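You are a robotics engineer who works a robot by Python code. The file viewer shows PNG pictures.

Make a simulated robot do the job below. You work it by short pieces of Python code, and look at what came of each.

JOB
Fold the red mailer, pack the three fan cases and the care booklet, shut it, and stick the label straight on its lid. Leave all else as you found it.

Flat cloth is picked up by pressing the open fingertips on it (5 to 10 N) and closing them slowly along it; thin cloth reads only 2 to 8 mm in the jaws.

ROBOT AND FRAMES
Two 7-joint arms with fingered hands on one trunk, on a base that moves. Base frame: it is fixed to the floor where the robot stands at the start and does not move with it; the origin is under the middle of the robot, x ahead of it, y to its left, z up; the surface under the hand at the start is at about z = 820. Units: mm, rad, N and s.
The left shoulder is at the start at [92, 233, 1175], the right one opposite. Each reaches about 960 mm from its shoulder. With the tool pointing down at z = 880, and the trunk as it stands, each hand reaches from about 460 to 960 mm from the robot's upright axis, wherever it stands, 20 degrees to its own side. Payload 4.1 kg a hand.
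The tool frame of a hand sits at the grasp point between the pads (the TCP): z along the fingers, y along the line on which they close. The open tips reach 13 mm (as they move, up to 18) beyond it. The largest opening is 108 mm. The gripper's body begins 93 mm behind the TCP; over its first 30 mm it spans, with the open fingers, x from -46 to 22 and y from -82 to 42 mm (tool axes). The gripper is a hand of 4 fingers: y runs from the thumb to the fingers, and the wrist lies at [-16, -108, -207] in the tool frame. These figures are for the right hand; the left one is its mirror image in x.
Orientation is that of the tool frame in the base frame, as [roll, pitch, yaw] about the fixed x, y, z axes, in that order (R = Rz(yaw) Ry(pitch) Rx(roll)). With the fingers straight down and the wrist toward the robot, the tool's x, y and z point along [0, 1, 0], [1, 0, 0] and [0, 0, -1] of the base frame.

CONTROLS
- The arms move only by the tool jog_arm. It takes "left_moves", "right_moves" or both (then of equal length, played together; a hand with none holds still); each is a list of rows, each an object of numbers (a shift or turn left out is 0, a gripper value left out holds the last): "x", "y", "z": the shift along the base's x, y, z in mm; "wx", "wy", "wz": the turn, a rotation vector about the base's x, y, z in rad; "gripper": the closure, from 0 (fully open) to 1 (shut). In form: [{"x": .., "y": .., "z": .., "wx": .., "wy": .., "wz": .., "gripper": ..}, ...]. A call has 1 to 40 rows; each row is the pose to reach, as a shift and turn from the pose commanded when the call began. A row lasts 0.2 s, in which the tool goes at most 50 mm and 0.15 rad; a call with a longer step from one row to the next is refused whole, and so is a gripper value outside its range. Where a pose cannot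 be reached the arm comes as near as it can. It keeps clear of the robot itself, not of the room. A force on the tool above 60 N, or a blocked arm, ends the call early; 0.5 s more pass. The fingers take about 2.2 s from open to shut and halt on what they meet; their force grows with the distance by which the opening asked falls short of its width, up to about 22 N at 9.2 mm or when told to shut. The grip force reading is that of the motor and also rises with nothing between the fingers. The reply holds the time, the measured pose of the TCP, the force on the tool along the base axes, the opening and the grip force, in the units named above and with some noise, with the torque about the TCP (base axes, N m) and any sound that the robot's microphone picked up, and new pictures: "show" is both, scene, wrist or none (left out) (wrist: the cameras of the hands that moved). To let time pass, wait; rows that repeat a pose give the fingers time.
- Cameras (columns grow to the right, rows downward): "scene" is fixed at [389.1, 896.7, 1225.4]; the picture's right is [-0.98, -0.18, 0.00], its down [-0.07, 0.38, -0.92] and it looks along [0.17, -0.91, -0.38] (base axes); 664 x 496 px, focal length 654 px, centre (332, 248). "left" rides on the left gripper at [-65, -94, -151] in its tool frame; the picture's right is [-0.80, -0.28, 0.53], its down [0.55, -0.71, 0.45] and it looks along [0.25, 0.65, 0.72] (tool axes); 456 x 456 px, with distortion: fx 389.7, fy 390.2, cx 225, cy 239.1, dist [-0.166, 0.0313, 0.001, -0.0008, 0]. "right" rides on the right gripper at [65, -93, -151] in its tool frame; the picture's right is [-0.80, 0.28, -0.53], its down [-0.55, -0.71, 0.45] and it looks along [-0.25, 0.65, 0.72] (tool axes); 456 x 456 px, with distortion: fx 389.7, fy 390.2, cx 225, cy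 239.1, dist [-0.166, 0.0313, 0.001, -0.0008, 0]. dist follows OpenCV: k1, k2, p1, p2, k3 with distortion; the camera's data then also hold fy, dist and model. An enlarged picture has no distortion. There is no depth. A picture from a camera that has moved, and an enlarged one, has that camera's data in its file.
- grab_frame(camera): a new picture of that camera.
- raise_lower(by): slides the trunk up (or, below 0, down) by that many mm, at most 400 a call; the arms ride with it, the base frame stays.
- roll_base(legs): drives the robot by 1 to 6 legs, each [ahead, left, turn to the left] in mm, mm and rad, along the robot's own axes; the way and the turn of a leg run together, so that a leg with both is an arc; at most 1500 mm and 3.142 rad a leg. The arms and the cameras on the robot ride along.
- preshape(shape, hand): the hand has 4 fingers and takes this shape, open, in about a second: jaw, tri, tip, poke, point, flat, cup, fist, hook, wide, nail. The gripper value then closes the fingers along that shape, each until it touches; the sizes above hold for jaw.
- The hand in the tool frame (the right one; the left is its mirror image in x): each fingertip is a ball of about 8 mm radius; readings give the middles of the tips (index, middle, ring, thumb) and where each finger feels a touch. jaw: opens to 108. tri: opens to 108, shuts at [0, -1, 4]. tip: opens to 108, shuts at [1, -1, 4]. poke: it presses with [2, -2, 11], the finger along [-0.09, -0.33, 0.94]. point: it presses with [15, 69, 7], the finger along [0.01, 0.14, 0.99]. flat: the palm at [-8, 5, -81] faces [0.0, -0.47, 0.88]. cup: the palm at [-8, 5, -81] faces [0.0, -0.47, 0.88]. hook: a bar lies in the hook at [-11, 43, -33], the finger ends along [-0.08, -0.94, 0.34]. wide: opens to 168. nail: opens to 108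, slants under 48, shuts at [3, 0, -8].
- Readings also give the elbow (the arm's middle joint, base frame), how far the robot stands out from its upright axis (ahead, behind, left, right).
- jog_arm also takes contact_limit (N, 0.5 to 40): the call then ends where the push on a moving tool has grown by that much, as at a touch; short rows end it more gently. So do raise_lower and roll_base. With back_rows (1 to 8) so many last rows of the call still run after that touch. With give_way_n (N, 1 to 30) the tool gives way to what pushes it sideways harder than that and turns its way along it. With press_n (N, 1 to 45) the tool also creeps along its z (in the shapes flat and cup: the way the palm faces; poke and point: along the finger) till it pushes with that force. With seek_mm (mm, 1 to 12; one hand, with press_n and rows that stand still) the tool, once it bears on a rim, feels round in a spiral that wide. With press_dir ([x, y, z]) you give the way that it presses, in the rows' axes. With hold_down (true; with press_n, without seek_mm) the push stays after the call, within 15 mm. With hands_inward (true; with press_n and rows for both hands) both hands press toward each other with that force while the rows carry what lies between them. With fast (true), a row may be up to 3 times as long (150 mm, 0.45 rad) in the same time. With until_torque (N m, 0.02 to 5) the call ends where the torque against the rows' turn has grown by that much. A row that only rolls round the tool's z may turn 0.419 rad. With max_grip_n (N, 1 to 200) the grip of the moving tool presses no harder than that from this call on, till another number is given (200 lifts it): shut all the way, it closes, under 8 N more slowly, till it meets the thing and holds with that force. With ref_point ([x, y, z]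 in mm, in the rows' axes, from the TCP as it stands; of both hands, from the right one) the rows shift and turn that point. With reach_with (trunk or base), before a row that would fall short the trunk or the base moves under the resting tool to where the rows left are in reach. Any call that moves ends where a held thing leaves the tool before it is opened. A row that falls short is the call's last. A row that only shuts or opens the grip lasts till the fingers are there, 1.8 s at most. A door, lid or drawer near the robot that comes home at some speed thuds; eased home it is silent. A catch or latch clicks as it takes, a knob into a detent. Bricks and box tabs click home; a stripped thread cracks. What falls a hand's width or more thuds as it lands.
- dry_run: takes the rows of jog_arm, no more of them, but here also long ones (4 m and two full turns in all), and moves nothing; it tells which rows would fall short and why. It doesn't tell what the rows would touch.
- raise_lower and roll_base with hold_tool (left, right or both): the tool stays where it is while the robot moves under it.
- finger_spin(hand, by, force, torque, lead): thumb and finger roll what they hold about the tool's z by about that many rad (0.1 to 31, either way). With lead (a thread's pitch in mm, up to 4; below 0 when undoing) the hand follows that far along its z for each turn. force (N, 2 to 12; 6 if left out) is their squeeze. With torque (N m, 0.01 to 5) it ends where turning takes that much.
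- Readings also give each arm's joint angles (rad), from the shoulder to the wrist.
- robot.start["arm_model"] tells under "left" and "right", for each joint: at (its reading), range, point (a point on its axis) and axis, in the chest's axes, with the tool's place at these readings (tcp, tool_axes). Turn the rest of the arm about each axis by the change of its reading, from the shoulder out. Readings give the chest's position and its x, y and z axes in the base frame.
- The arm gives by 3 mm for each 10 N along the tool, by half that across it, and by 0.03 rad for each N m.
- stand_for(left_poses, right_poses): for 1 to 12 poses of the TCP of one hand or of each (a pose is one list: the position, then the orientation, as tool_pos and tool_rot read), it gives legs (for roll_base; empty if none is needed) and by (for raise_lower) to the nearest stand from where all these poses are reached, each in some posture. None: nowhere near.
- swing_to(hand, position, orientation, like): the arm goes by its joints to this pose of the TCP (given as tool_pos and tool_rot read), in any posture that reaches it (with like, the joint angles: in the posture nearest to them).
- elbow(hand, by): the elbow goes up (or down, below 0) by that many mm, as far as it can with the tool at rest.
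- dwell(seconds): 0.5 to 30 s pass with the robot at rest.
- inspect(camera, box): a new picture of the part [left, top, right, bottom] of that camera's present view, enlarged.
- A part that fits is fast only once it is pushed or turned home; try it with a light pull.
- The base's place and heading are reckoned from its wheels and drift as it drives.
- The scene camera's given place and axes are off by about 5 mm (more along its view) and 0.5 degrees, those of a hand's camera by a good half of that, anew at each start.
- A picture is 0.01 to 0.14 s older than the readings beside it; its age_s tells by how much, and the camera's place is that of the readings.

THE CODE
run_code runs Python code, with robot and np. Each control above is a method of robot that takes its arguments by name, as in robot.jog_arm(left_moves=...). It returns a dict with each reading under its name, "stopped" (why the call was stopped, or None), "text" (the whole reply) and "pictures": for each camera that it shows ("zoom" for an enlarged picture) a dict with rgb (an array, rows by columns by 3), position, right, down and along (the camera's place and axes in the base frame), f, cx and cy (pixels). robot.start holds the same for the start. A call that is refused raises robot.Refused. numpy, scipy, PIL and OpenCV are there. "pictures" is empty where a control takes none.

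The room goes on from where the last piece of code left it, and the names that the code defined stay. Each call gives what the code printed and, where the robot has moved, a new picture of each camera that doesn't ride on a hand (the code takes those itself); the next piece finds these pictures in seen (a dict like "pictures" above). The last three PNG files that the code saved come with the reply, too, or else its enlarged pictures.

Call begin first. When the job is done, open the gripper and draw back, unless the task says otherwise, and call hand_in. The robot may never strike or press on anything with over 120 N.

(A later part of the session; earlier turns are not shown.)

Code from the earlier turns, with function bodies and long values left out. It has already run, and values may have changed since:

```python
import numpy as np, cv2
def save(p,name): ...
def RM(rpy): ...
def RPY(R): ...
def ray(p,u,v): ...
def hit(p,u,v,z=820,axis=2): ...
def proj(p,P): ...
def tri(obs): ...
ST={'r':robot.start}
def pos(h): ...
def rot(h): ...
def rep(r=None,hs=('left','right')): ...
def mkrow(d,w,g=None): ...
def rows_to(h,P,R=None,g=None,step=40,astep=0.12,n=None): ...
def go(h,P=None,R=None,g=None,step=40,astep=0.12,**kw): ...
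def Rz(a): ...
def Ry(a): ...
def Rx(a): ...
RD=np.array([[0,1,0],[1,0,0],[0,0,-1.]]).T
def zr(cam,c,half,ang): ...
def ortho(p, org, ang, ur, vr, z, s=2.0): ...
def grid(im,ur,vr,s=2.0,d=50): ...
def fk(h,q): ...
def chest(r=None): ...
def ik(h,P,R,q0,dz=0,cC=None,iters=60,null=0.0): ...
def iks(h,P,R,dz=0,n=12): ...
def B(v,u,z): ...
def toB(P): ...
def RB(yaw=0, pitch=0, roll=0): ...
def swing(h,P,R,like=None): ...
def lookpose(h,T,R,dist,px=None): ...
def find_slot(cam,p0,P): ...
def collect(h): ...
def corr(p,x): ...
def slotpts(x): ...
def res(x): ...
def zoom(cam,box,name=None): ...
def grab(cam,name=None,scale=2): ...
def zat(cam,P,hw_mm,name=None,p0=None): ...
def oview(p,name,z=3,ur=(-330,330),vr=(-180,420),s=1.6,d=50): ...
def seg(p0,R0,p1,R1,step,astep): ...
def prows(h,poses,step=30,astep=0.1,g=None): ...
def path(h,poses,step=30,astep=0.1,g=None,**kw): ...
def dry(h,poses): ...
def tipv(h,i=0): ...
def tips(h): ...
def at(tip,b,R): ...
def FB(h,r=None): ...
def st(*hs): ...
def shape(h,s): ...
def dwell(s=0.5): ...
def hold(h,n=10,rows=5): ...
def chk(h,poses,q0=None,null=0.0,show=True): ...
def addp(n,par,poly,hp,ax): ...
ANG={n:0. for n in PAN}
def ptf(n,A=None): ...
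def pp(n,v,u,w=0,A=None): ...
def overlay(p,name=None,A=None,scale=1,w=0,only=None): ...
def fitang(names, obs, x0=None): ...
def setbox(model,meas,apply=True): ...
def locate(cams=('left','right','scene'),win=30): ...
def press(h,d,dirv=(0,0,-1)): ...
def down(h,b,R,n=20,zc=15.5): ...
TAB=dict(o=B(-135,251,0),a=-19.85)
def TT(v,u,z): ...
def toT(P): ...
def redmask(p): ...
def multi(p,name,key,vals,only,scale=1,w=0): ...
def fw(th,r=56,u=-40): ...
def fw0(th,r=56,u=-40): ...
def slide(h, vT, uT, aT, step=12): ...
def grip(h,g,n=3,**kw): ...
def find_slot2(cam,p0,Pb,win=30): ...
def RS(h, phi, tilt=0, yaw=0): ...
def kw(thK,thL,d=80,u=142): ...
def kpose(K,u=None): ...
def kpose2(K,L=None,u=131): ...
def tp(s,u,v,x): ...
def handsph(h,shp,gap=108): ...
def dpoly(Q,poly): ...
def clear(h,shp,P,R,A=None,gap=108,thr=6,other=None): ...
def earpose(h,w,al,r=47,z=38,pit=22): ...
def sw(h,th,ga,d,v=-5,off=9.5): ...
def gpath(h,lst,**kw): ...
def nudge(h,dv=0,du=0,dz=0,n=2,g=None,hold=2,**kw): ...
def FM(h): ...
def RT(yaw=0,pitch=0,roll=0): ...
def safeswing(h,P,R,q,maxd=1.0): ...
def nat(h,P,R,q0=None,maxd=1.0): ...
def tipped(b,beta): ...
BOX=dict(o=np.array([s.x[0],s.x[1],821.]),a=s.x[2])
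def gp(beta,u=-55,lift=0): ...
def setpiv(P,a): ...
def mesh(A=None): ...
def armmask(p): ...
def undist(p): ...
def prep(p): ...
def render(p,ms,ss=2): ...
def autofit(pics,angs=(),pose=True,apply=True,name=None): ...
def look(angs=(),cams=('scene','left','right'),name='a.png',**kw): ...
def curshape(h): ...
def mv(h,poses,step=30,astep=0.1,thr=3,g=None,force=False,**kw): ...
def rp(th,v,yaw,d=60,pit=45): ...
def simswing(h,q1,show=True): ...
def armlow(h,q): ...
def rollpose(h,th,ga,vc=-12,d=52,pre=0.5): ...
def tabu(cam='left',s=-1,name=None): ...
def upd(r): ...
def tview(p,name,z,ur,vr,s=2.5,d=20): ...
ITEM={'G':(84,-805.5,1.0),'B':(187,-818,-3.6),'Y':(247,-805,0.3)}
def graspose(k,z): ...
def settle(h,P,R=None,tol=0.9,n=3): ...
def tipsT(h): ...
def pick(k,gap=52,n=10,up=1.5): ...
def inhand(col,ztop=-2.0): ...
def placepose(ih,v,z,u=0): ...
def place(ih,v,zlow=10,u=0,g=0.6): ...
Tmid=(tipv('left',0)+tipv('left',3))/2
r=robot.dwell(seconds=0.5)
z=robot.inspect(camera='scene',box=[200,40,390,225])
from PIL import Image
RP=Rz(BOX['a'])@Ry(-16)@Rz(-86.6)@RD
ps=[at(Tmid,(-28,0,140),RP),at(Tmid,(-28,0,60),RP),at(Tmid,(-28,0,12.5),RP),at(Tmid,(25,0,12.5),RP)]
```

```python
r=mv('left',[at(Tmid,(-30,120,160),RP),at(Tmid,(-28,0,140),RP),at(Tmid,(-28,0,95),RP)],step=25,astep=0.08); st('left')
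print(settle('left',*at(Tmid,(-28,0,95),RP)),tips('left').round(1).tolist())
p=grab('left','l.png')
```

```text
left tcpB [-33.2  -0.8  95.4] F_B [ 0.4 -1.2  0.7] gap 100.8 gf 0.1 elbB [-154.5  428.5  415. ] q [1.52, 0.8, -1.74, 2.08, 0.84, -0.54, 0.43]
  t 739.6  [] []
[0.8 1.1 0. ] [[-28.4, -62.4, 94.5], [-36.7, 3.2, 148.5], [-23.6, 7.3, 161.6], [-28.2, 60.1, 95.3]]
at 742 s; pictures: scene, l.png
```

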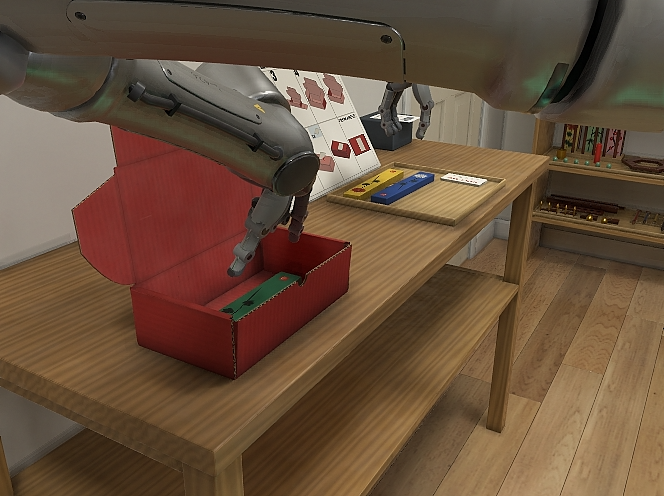

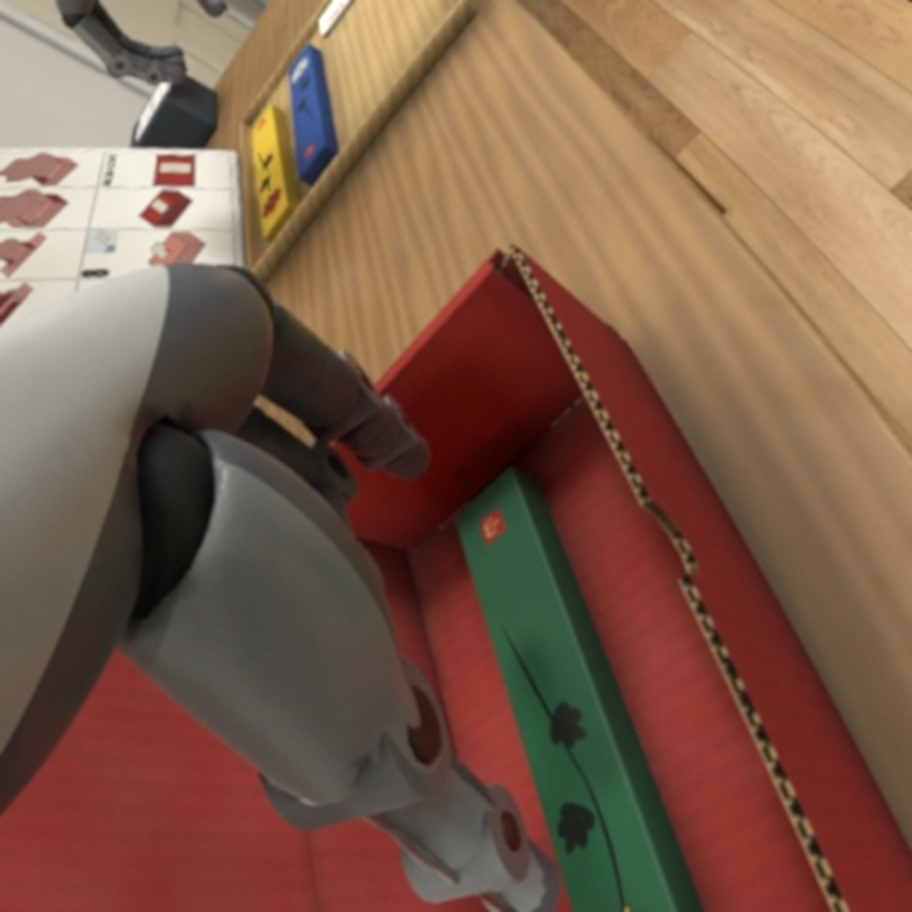

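```python
r=path('left',[at(Tmid,(-28,0,30),RP)],step=6,contact_limit=2.5); st('left')
assert not r['stopped']
print(settle('left',*at(Tmid,(-28,0,30),RP)))
r=path('left',[at(Tmid,(-28,0,14.5),RP)],step=3,contact_limit=2); st('left'); print(tips('left').round(1).tolist())
p=grab('left','l.png'); oview(p,'o.png',z=18,ur=(-160,160),vr=(-100,100),s=2.5,d=20)
```

```text
left tcpB [-30.5  -0.2  32. ] F_B [0.3 1.  0.6] gap 100.8 gf 0.1 elbB [-157.8  419.3  361.5] q [1.38, 0.74, -1.76, 1.99, 0.69, -0.52, 0.45]
  t 747.4  [] []
[-0.2  0.5  1.5]
left tcpB [-32.8   1.6  17.1] F_B [ 0.2  0.5 -0.3] gap 100.8 gf 0.0 elbB [-157.8  423.1  345.7] q [1.34, 0.73, -1.76, 1.97, 0.65, -0.51, 0.44]
  t 751.0  [] []
[[-28.4, -59.4, 15.0], [-37.0, 6.0, 69.2], [-23.9, 10.2, 82.4], [-28.5, 63.1, 16.1]]
at 752 s; pictures: scene, l.png, o.png
```

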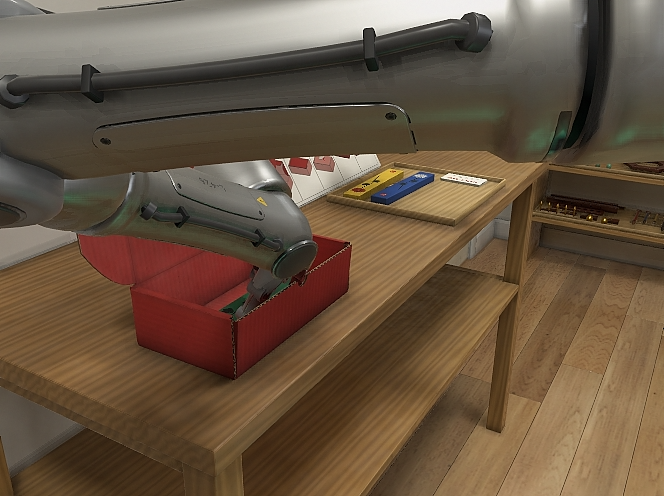

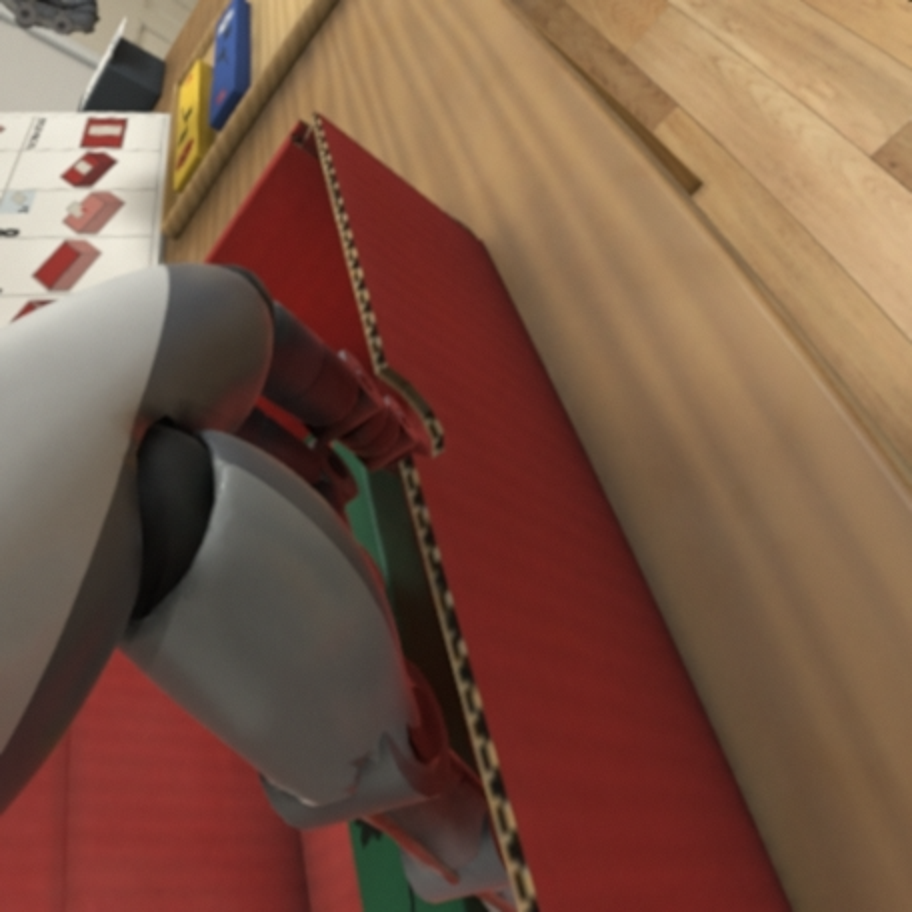

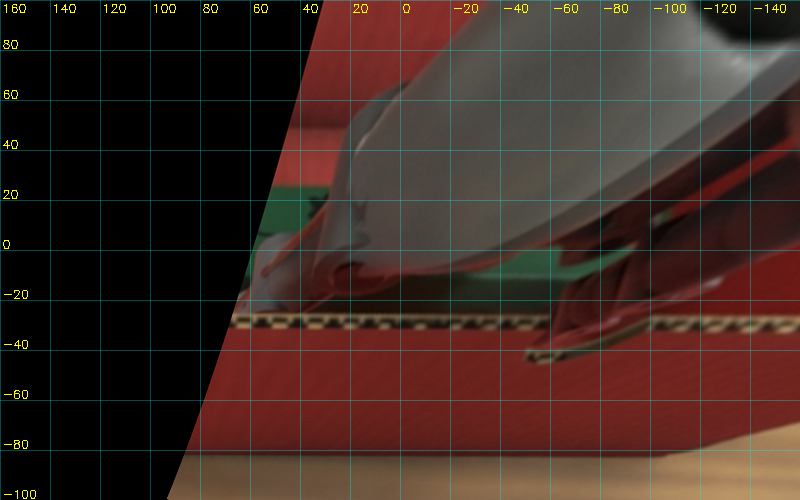

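```python
r=path('left',[at(Tmid,(-20,0,13),RP),at(Tmid,(23,0,13),RP)],step=4,contact_limit=3); st('left'); print(tips('left').round(1).tolist())
r=path('left',[at(Tmid,(14,0,16),RP),at(Tmid,(-5,0,60),RP),at(Tmid,(-20,0,130),RP)],step=15); st('left')
p=grab('left','l.png'); oview(p,'o.png',z=18,ur=(-160,160),vr=(-100,100),s=2.5,d=20)
```

```text
left tcpB [17.7 -1.4 14.3] F_B [-0.4 -0.4  0.5] gap 100.8 gf 0.1 elbB [-146.8  397.9  365.8] q [1.42, 0.68, -1.81, 1.81, 0.81, -0.39, 0.34]
  t 756.7  [] []
[[22.5, -62.4, 12.1], [13.4, 2.9, 66.4], [26.4, 7.1, 79.6], [21.5, 60.1, 13.4]]
left tcpB [-22.9   0.3 130.4] F_B [-0.4  0.5 -0.9] gap 100.8 gf 0.1 elbB [-159.4  420.8  459. ] q [1.63, 0.82, -1.79, 2.08, 0.92, -0.48, 0.43]
  t 759.4  [] []
at 760 s; pictures: scene, l.png, o.png
```

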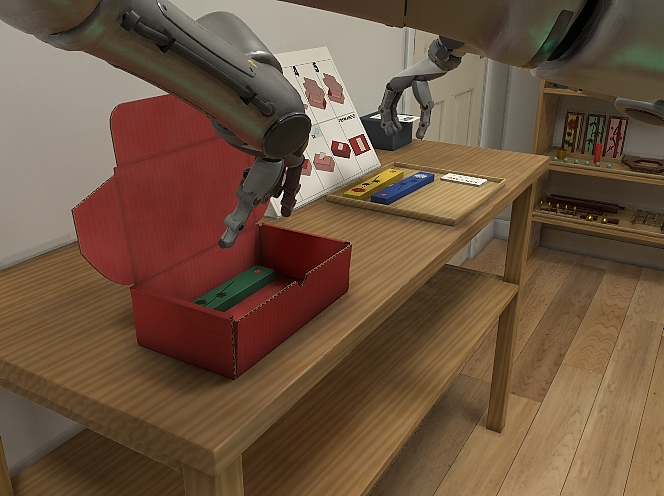

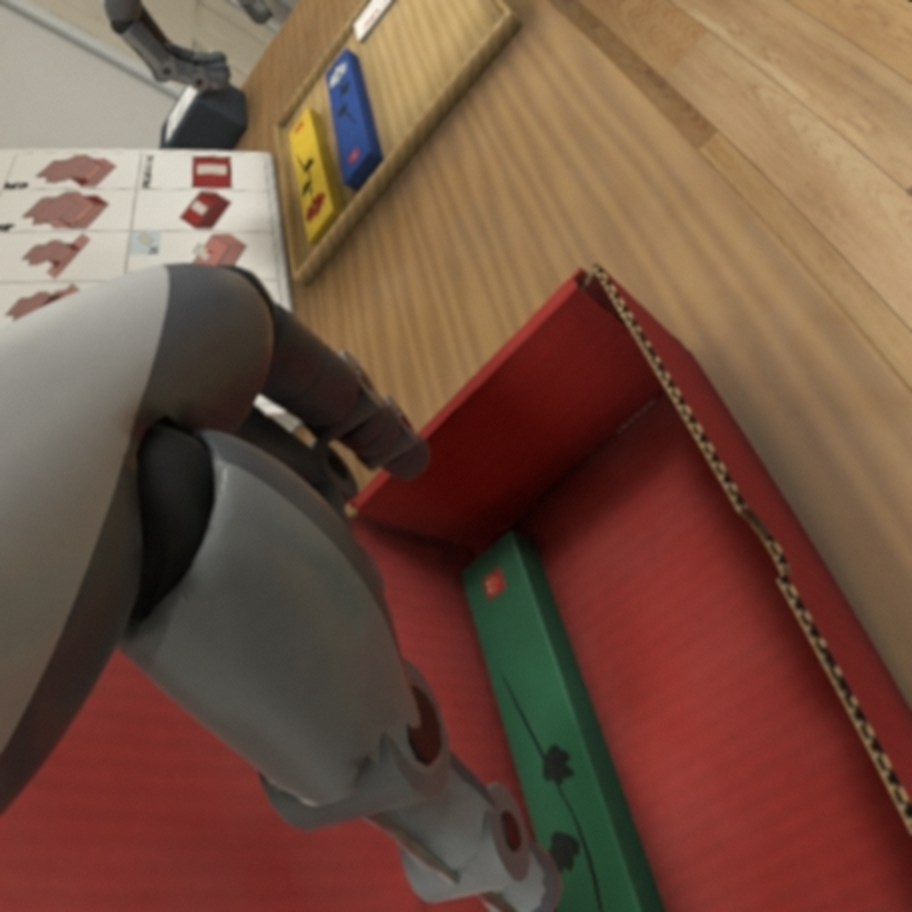

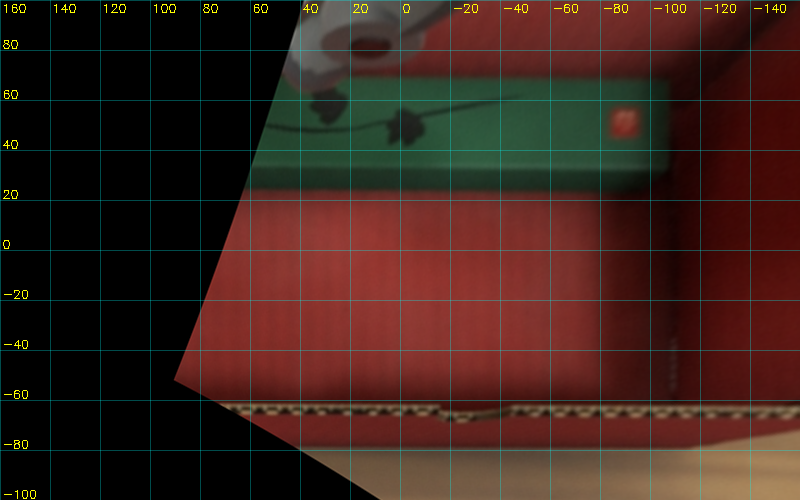

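```python
r=mv('left',[at(Tmid,(-30,120,165),RP),(B(-45,215,175),RB(-68,0))],step=30,astep=0.1); st('left')
r=path('right',[graspose('B',60)],step=20); print(settle('right',*graspose('B',60))); st('right'); print(tipsT('right').tolist())
p=grab('right','r.png'); tview(p,'t.png',20,(-1000,-680),(120,300))
```

```text
left tcpB [-46.  213.9 176. ] F_B [0.7 0.2 0.2] gap 100.8 gf 0.0 elbB [-281.3  545.5  546.6] q [1.88, 1.3, -2.0, 2.21, 1.82, -0.42, -0.11]
  t 764.6  [] []
[ 0.1 -0.2 -0.1]
right tcpB [  46.9 -582.8   60.1] F_B [ 0.9 -0.4  0.3] gap 46.0 gf 0.0 elbB [-398.4 -525.1  226.3] q [0.41, 1.09, -0.2, 1.45, 1.0, -1.08, 0.18]
  t 768.2  [] []
[[218.9, -804.2, 56.4], [217.4, -823.8, 56.2], [216.8, -841.6, 60.4], [156.5, -812.5, 57.1]]
at 769 s; pictures: scene, r.png, t.png
```

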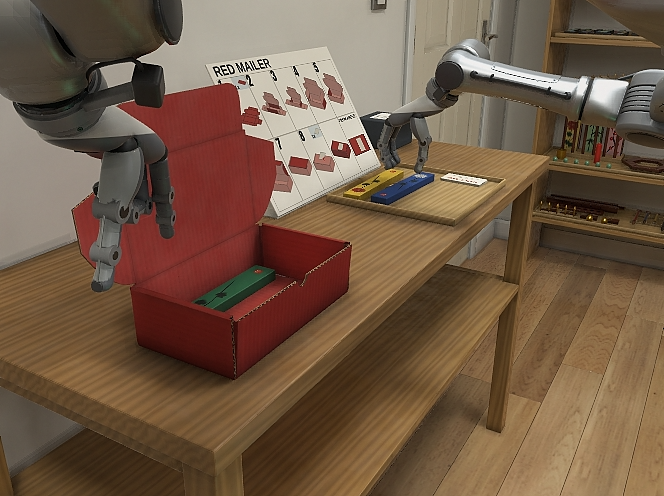

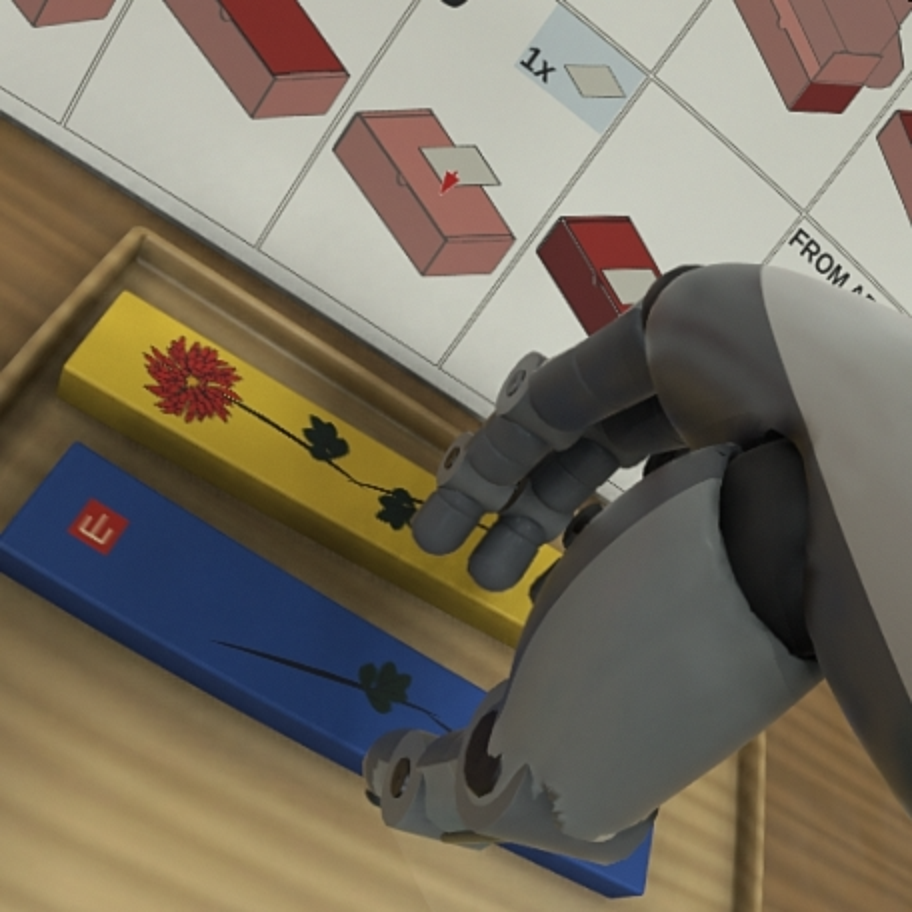

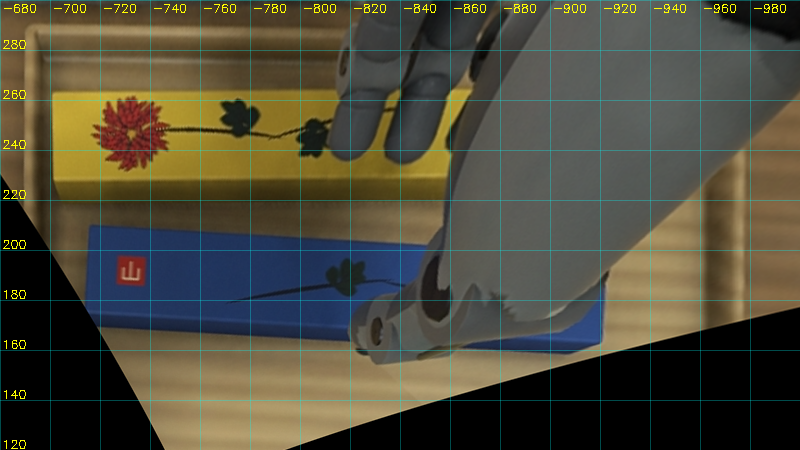

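```python
pick('B')
r=upd(robot.jog_arm(right_moves=[dict(z=z) for z in (4,10,20,40,70,110)]+[dict(z=110)]*2)); st('right'); print(r['right_mean force'])
ih,im=inhand('B'); print(ih); Image.fromarray(im).resize((1040,280)).save('ih.png'); p=grab('right','r.png')
```

```text
err [0.3 0.3 0.7]
True [[219.1, -804.0, 17.8], [217.2, -823.1, 17.1], [217.0, -841.5, 21.7], [156.8, -812.3, 18.7]]
right tcpB [  47.8 -583.1   24. ] F_B [ 0.3 -0.2 -0.1] gap 31.9 gf 9.6 elbB [-402.5 -514.2  212.2] q [0.4, 1.04, -0.22, 1.4, 0.98, -1.03, 0.15]
  t 777.3  [] ['right_touch: [[8.1, 16.9, 4.6], [-8.9, 16.3, 5.1], [-27.1, 17.0, 4.1], [-1.6, -19.0, 4.2]]']
[[211.7, -806.0, 20.4], [210.1, -822.4, 20.2], [207.5, -841.8, 23.5], [162.4, -812.6, 21.0]]
right tcpB [  49.3 -580.9  135.9] F_B [ 0.2 -0.3  0.1] gap 31.8 gf 10.4 elbB [-392.5 -535.   259.2] q [0.48, 1.16, -0.17, 1.5, 1.07, -1.21, 0.21]
  t 779.6  [] ['right_touch: [[7.8, 17.9, 3.8], [-9.9, 17.1, 5.0], [-28.3, 16.6, 6.3], [-2.1, -18.7, 4.3]]']
[-0.2, 0.06, -0.08]
{'ang': np.float64(3.113651608075701), 'y': np.float64(-5.945640074211505), 'x': np.float64(-8.0)}
at 781 s; pictures: scene, ih.png, r.png
```

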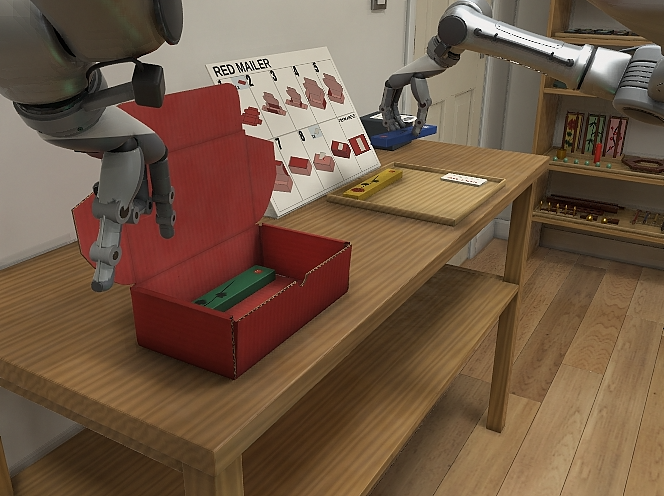

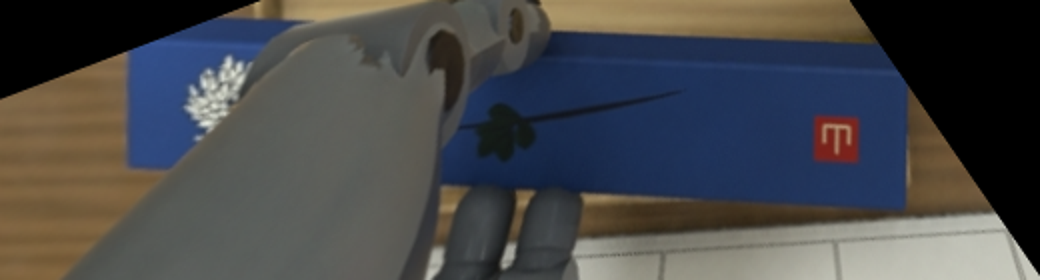

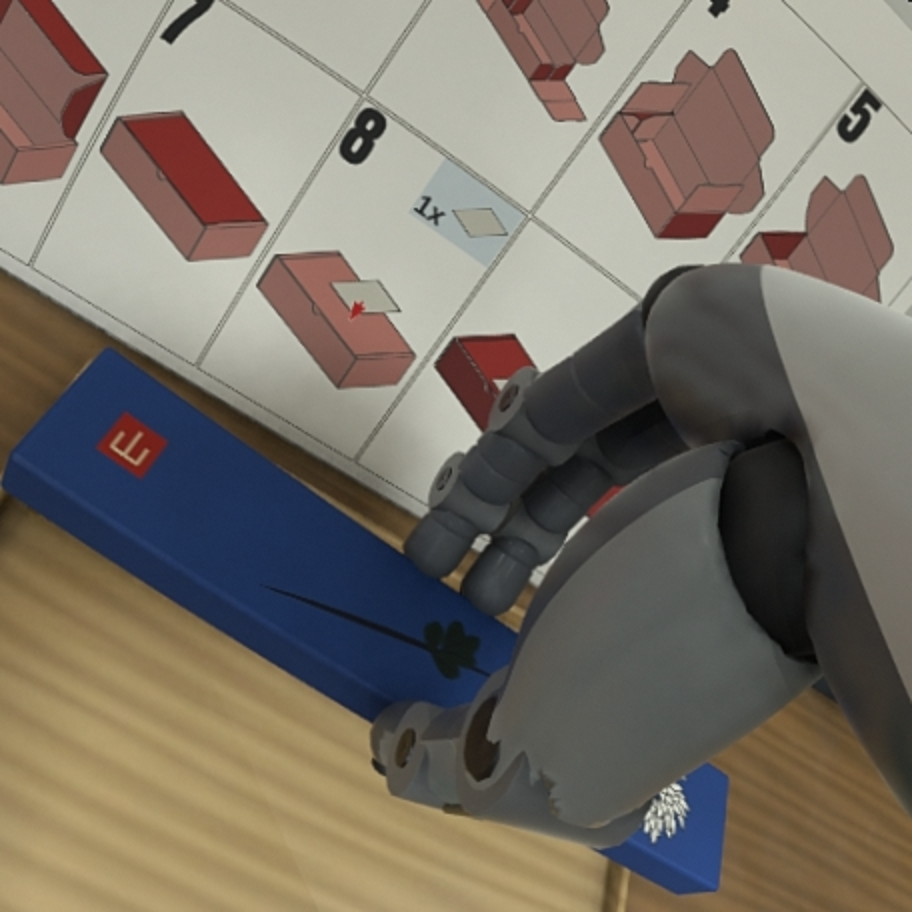

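```python
for zt in (0,2,4,6):
    ih,im=inhand('B',zt); print(zt,ih)
```

```text
0 {'ang': np.float64(3.1977274827584834), 'y': np.float64(-5.68546691403834), 'x': np.float64(-6.5)}
2 {'ang': np.float64(3.283908605430928), 'y': np.float64(-4.3568130282416035), 'x': np.float64(-6.0)}
4 {'ang': np.float64(3.1772396605336404), 'y': np.float64(-2.69424860853432), 'x': np.float64(-5.5)}
6 {'ang': np.float64(3.105172617525882), 'y': np.float64(-1.4013811585240141), 'x': np.float64(-5.0)}
at 784 s; pictures: none, as the robot has not moved
```

```python
ITEM['B']=(150,-814,-0.5+0)   # hand yaw; case is 3.1 deg off in the hand
Rb=RT(2.0,0)
def gp(z,R=Rb): return (TT(150,-814,z)+R@np.array([6.,0,0]),R)
r=path('right',[gp(45)],step=15); print(settle('right',*gp(45)))
r=path('right',[gp(18)],step=2,contact_limit=1.5); st('right'); print(tipsT('right').tolist())
r=grip('right',0.55,3); print(r['right_finger_gap'])
r=upd(robot.jog_arm(right_moves=[dict(z=z) for z in (5,15,30,30)]))
p=grab('right','r.png'); tview(p,'t.png',20.5,(-1000,-680),(90,290))
```

```text
[-0.1  0.4 -0.1]
right tcpB [   9.9 -578.1   43.2] F_B [-0.3  0.4  0.1] gap 23.0 gf 9.9 elbB [-439.2 -533.6  220.8] q [0.28, 1.12, -0.14, 1.54, 1.08, -1.06, 0.09]
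  t 792.0 stopped in row 3 (right hand): the held thing left the tool; the commanded pose is now the measured one ['stopped in row 3 (right hand): the held thing left the tool; the commanded pose is now the measured one'] []
[[166.8, -798.4, 39.9], [167.8, -817.0, 40.0], [170.2, -835.4, 42.5], [135.9, -807.6, 41.1]]
47.5
at 795 s; pictures: scene, r.png, t.png
```

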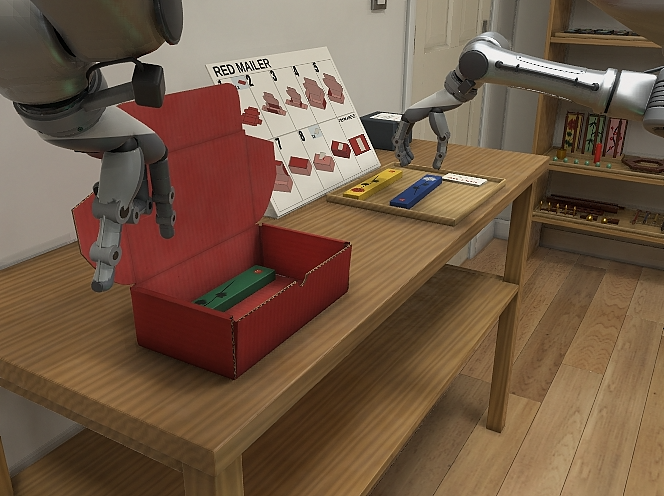

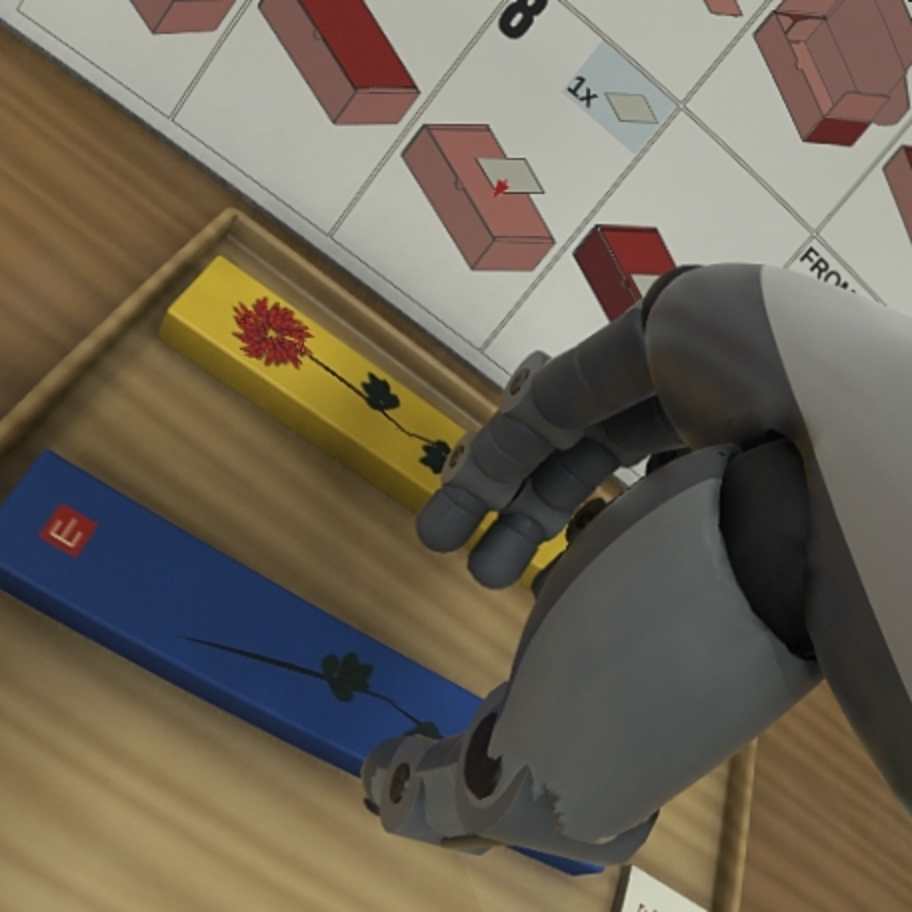

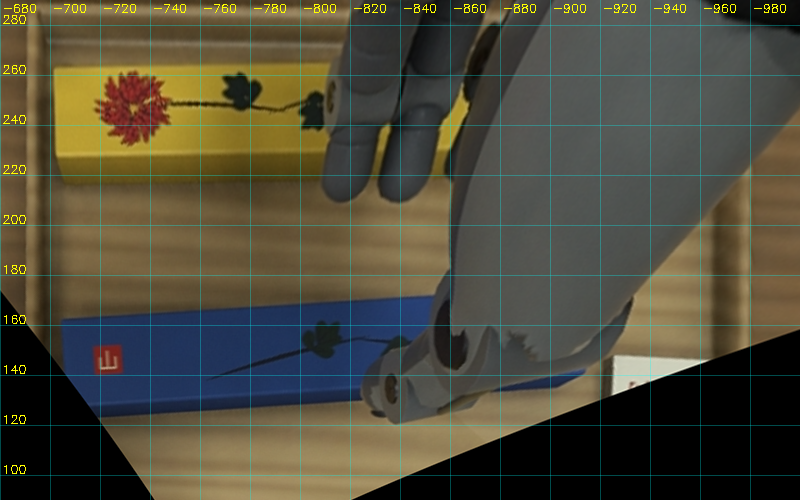

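```python
ITEM['B']=(151.8,-810,3.75)
grip('right',0.5,2)
r=path('right',[graspose('B',34)],step=15); print(settle('right',*graspose('B',34)))
r=path('right',[graspose('B',10)],step=2,contact_limit=3); st('right'); print(tipsT('right').tolist(), toT(pos('right')))
r=robot.dwell(seconds=0.6); upd(r); print(r['right_mean force'])
```

```text
[-0.1  0.5 -0.2]
right tcpB [  10.6 -573.6   16.9] F_B [-0.1 -0.6  0.7] gap 53.9 gf 0.0 elbB [-434.4 -528.2  209.6] q [0.28, 1.08, -0.16, 1.51, 1.07, -1.02, 0.04]
  t 802.4 stopped in row 12 (right hand): the force on the tool changed by as much as was asked; the commanded pose now lies on the row's line, as far along as the tool got ["stopped in row 12 (right hand): the force on the tool changed by as much as was asked; the commanded pose now lies on the row's line, as far along as the tool got"] ['right_touch: [-, [-12.4, 32.9, 13.4], -, -]']
[[185.3, -793.3, 12.4], [186.0, -810.7, 12.7], [187.5, -828.9, 16.1], [115.8, -808.1, 13.7]] [ 150.8 -803.1   16.9]
[0.39, 0.09, 1.57]
at 803 s; pictures: scene
```

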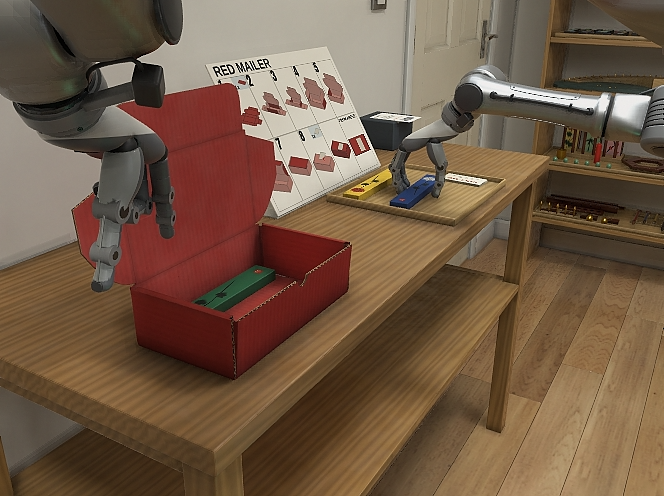

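```python
upd(robot.jog_arm(right_moves=[dict(z=1.0)]*2))
r=grip('right',0.8,4,max_grip_n=10); st('right'); print(tipsT('right').tolist())
r=upd(robot.jog_arm(right_moves=[dict(z=z) for z in (4,10,20,20,20,20)])); st('right'); print(r['right_mean force'])
for zt in (-4,-2,0,2):
    ih,im=inhand('B',zt); print(zt,ih)
p=grab('right','r.png')
```

```text
right tcpB [  10.1 -574.8   18. ] F_B [ 0.5  0.2 -0.6] gap 31.7 gf 10.1 elbB [-437.8 -530.3  210.6] q [0.28, 1.08, -0.16, 1.51, 1.08, -1.02, 0.04]
  t 808.5  [] ['right_touch: [[8.1, 17.0, 4.1], [-10.4, 16.8, 4.0], [-26.8, 16.3, 0.6], [-2.2, -18.5, 2.8]]']
[[172.3, -794.1, 13.7], [174.1, -813.1, 13.8], [174.5, -829.7, 17.3], [125.8, -807.9, 14.9]]
right tcpB [  10.5 -575.8   38.8] F_B [ 1.2 -0.5 -0.8] gap 30.7 gf 10.1 elbB [-439.3 -533.7  220.1] q [0.29, 1.11, -0.15, 1.53, 1.09, -1.05, 0.05]
  t 810.1  [] ['right_touch: [[9.3, 16.8, 4.2], [-10.0, 16.7, 4.1], [-26.6, 15.9, 0.9], [-2.2, -19.5, 3.2]]']
[-0.35, -0.28, -0.43]
-4 {'ang': np.float64(1.4935330332167815), 'y': np.float64(-1.301752216037933), 'x': np.float64(-4.0)}
-2 {'ang': np.float64(1.5629330575373985), 'y': np.float64(0.03966192537620472), 'x': np.float64(-3.5)}
0 {'ang': np.float64(1.3710101721081254), 'y': np.float64(1.725623582766442), 'x': np.float64(-3.0)}
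2 {'ang': np.float64(1.625955641215309), 'y': np.float64(2.9635126777983913), 'x': np.float64(-2.5)}
at 812 s; pictures: scene, r.png
```

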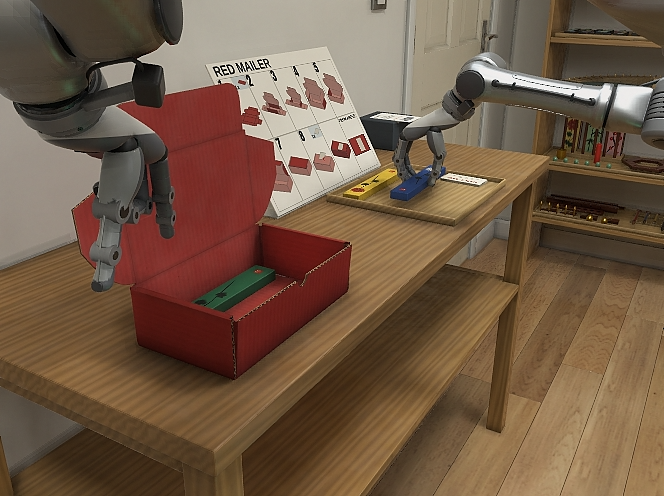

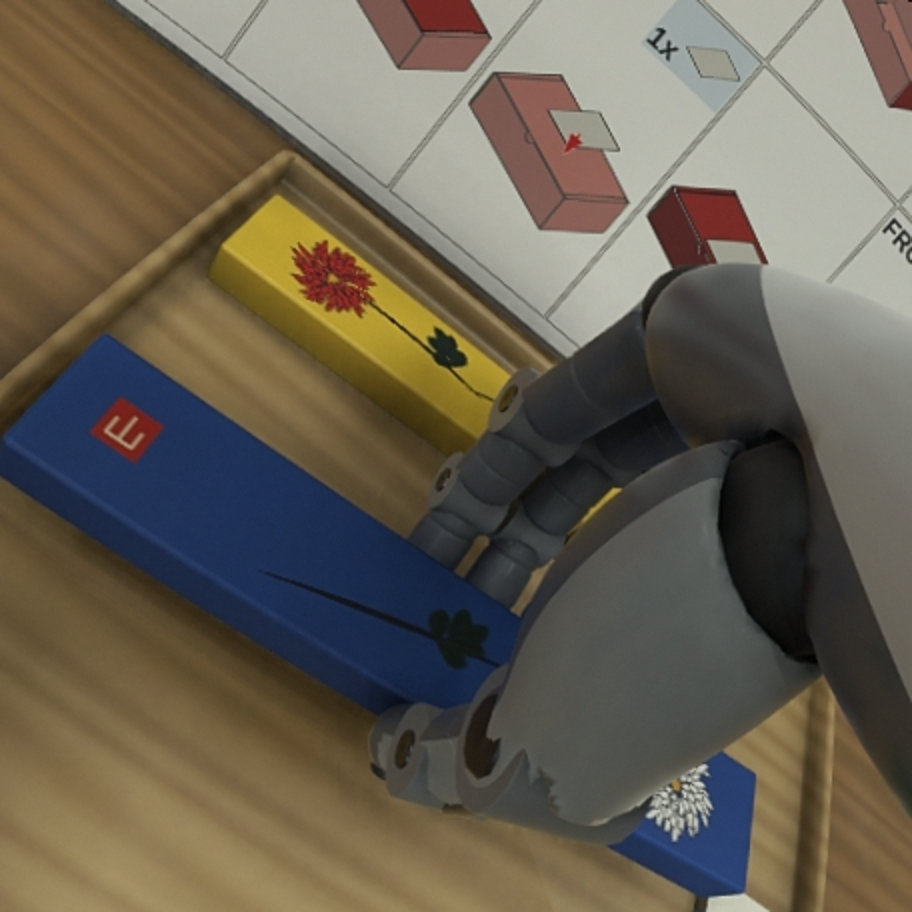

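```python
ih=dict(ang=1.5,y=-1.0,x=-4.0)
P1,R1=graspose('B',140)
r=path('right',[(P1,R1),(TT(90,-600,150),R1),placepose(ih,-12,130)],step=30); print(r['stopped']); print(settle('right',*placepose(ih,-12,130))); st('right')
p=grab('right','r.png'); print(clear('right','jaw',*placepose(ih,-12,16),None,41,8))
print(look((),('scene','left','right'))); print(BOX)
```

```text
None
[-0.1 -0.2 -0.1]
right tcpB [-11.    4.2 130.1] F_B [ 0.4  0.3 -0.5] gap 32.3 gf 10.0 elbB [-221.5 -299.2  170.1] q [0.88, 0.44, -0.88, 2.1, 0.43, -1.87, 1.22]
  t 823.5  [] ['right_touch: [[9.1, 17.0, 4.0], [-9.0, 16.5, 4.1], [-27.6, 16.0, 1.7], [-2.3, -19.4, 3.3]]']
base:m2=1 base:i2=2 base:t2=2 TABLE:m2=4
fit dv,du [ 0.4 -2. ] rot -0.49 {} rms 0.221
{}
{'o': array([631.8, 178.6, 821. ]), 'a': np.float64(-19.541706311439807)}
at 825 s; pictures: scene, r.png, a.png
```

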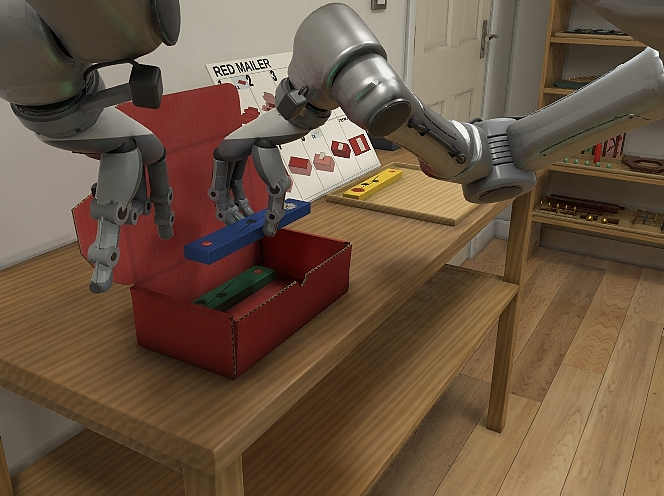

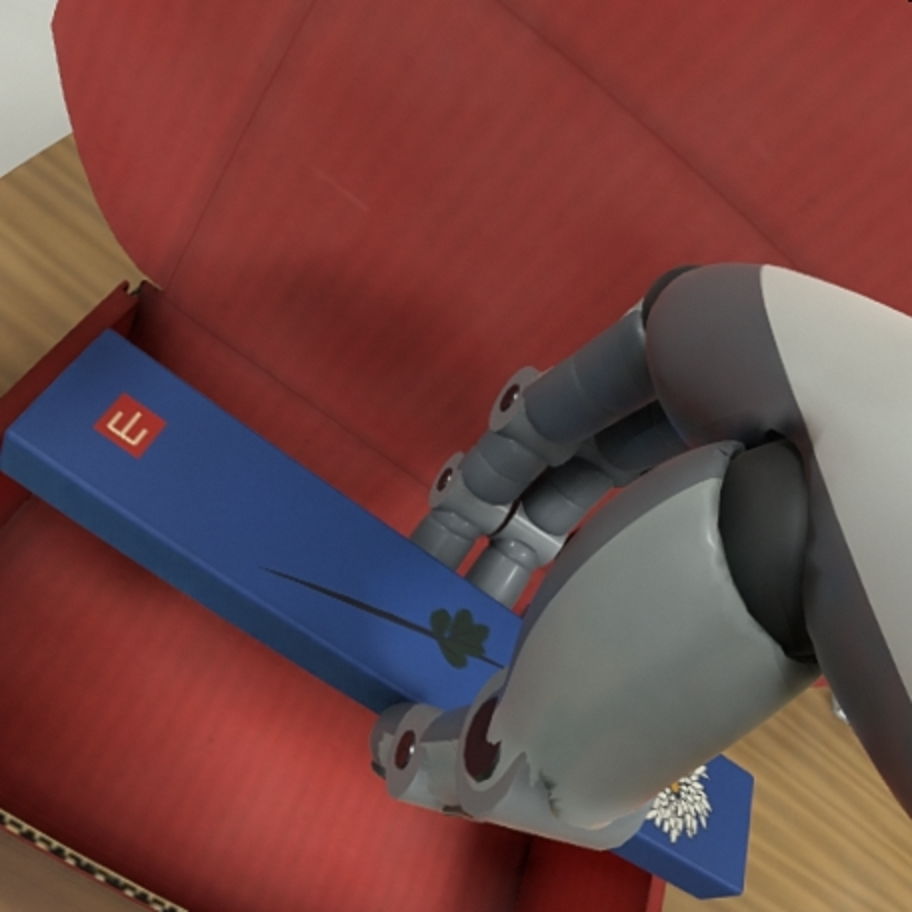

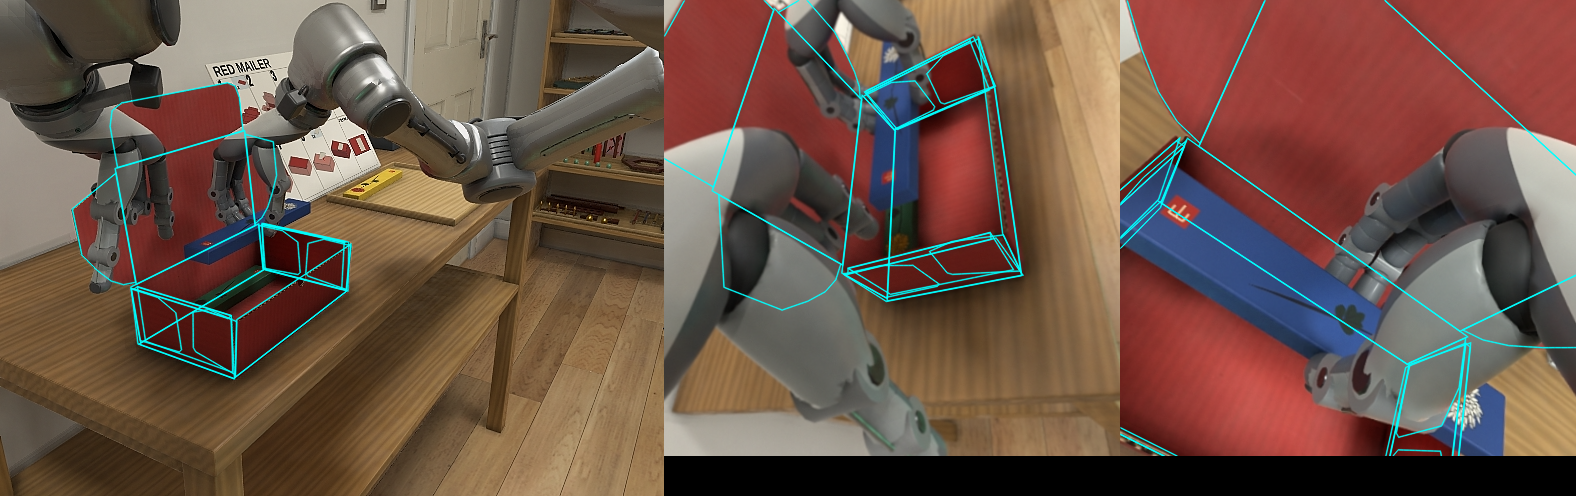

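```python
place(ih,-11,zlow=10,u=0,g=0.62)
st('right'); p=grab('right','r.png'); oview(p,'o.png',z=18,ur=(-160,160),vr=(-100,100),s=2.5,d=20)
```

```text
[ 0.6 -0.9  0.1] (101, 159)
right tcpB [-9.9  4.8 18. ] F_B [-0.9  0.  -0.3] gap 30.9 gf 9.9 elbB [-258.5 -306.3  125.2] q [0.73, 0.44, -1.02, 1.97, 0.25, -1.65, 1.24]
  t 838.1 stopped in row 7 (right hand): the force on the tool changed by as much as was asked; the commanded pose now lies on the row's line, as far along as the tool got ["stopped in row 7 (right hand): the force on the tool changed by as much as was asked; the commanded pose now lies on the row's line, as far along as the tool got"] ['right_touch: [[8.8, 17.1, 3.7], [-8.8, 17.2, 4.0], [-27.8, 15.8, 1.0], [-2.0, -19.0, 3.8]]']
41.0
right tcpB [ -9.2   3.7 134.8] F_B [ 0.7  0.2 -0.1] gap 40.9 gf 0.0 elbB [-216.2 -292.8  170.9] q [0.88, 0.43, -0.86, 2.1, 0.42, -1.89, 1.21]
  t 842.0  [] []
at 842 s; pictures: scene, r.png, o.png
```

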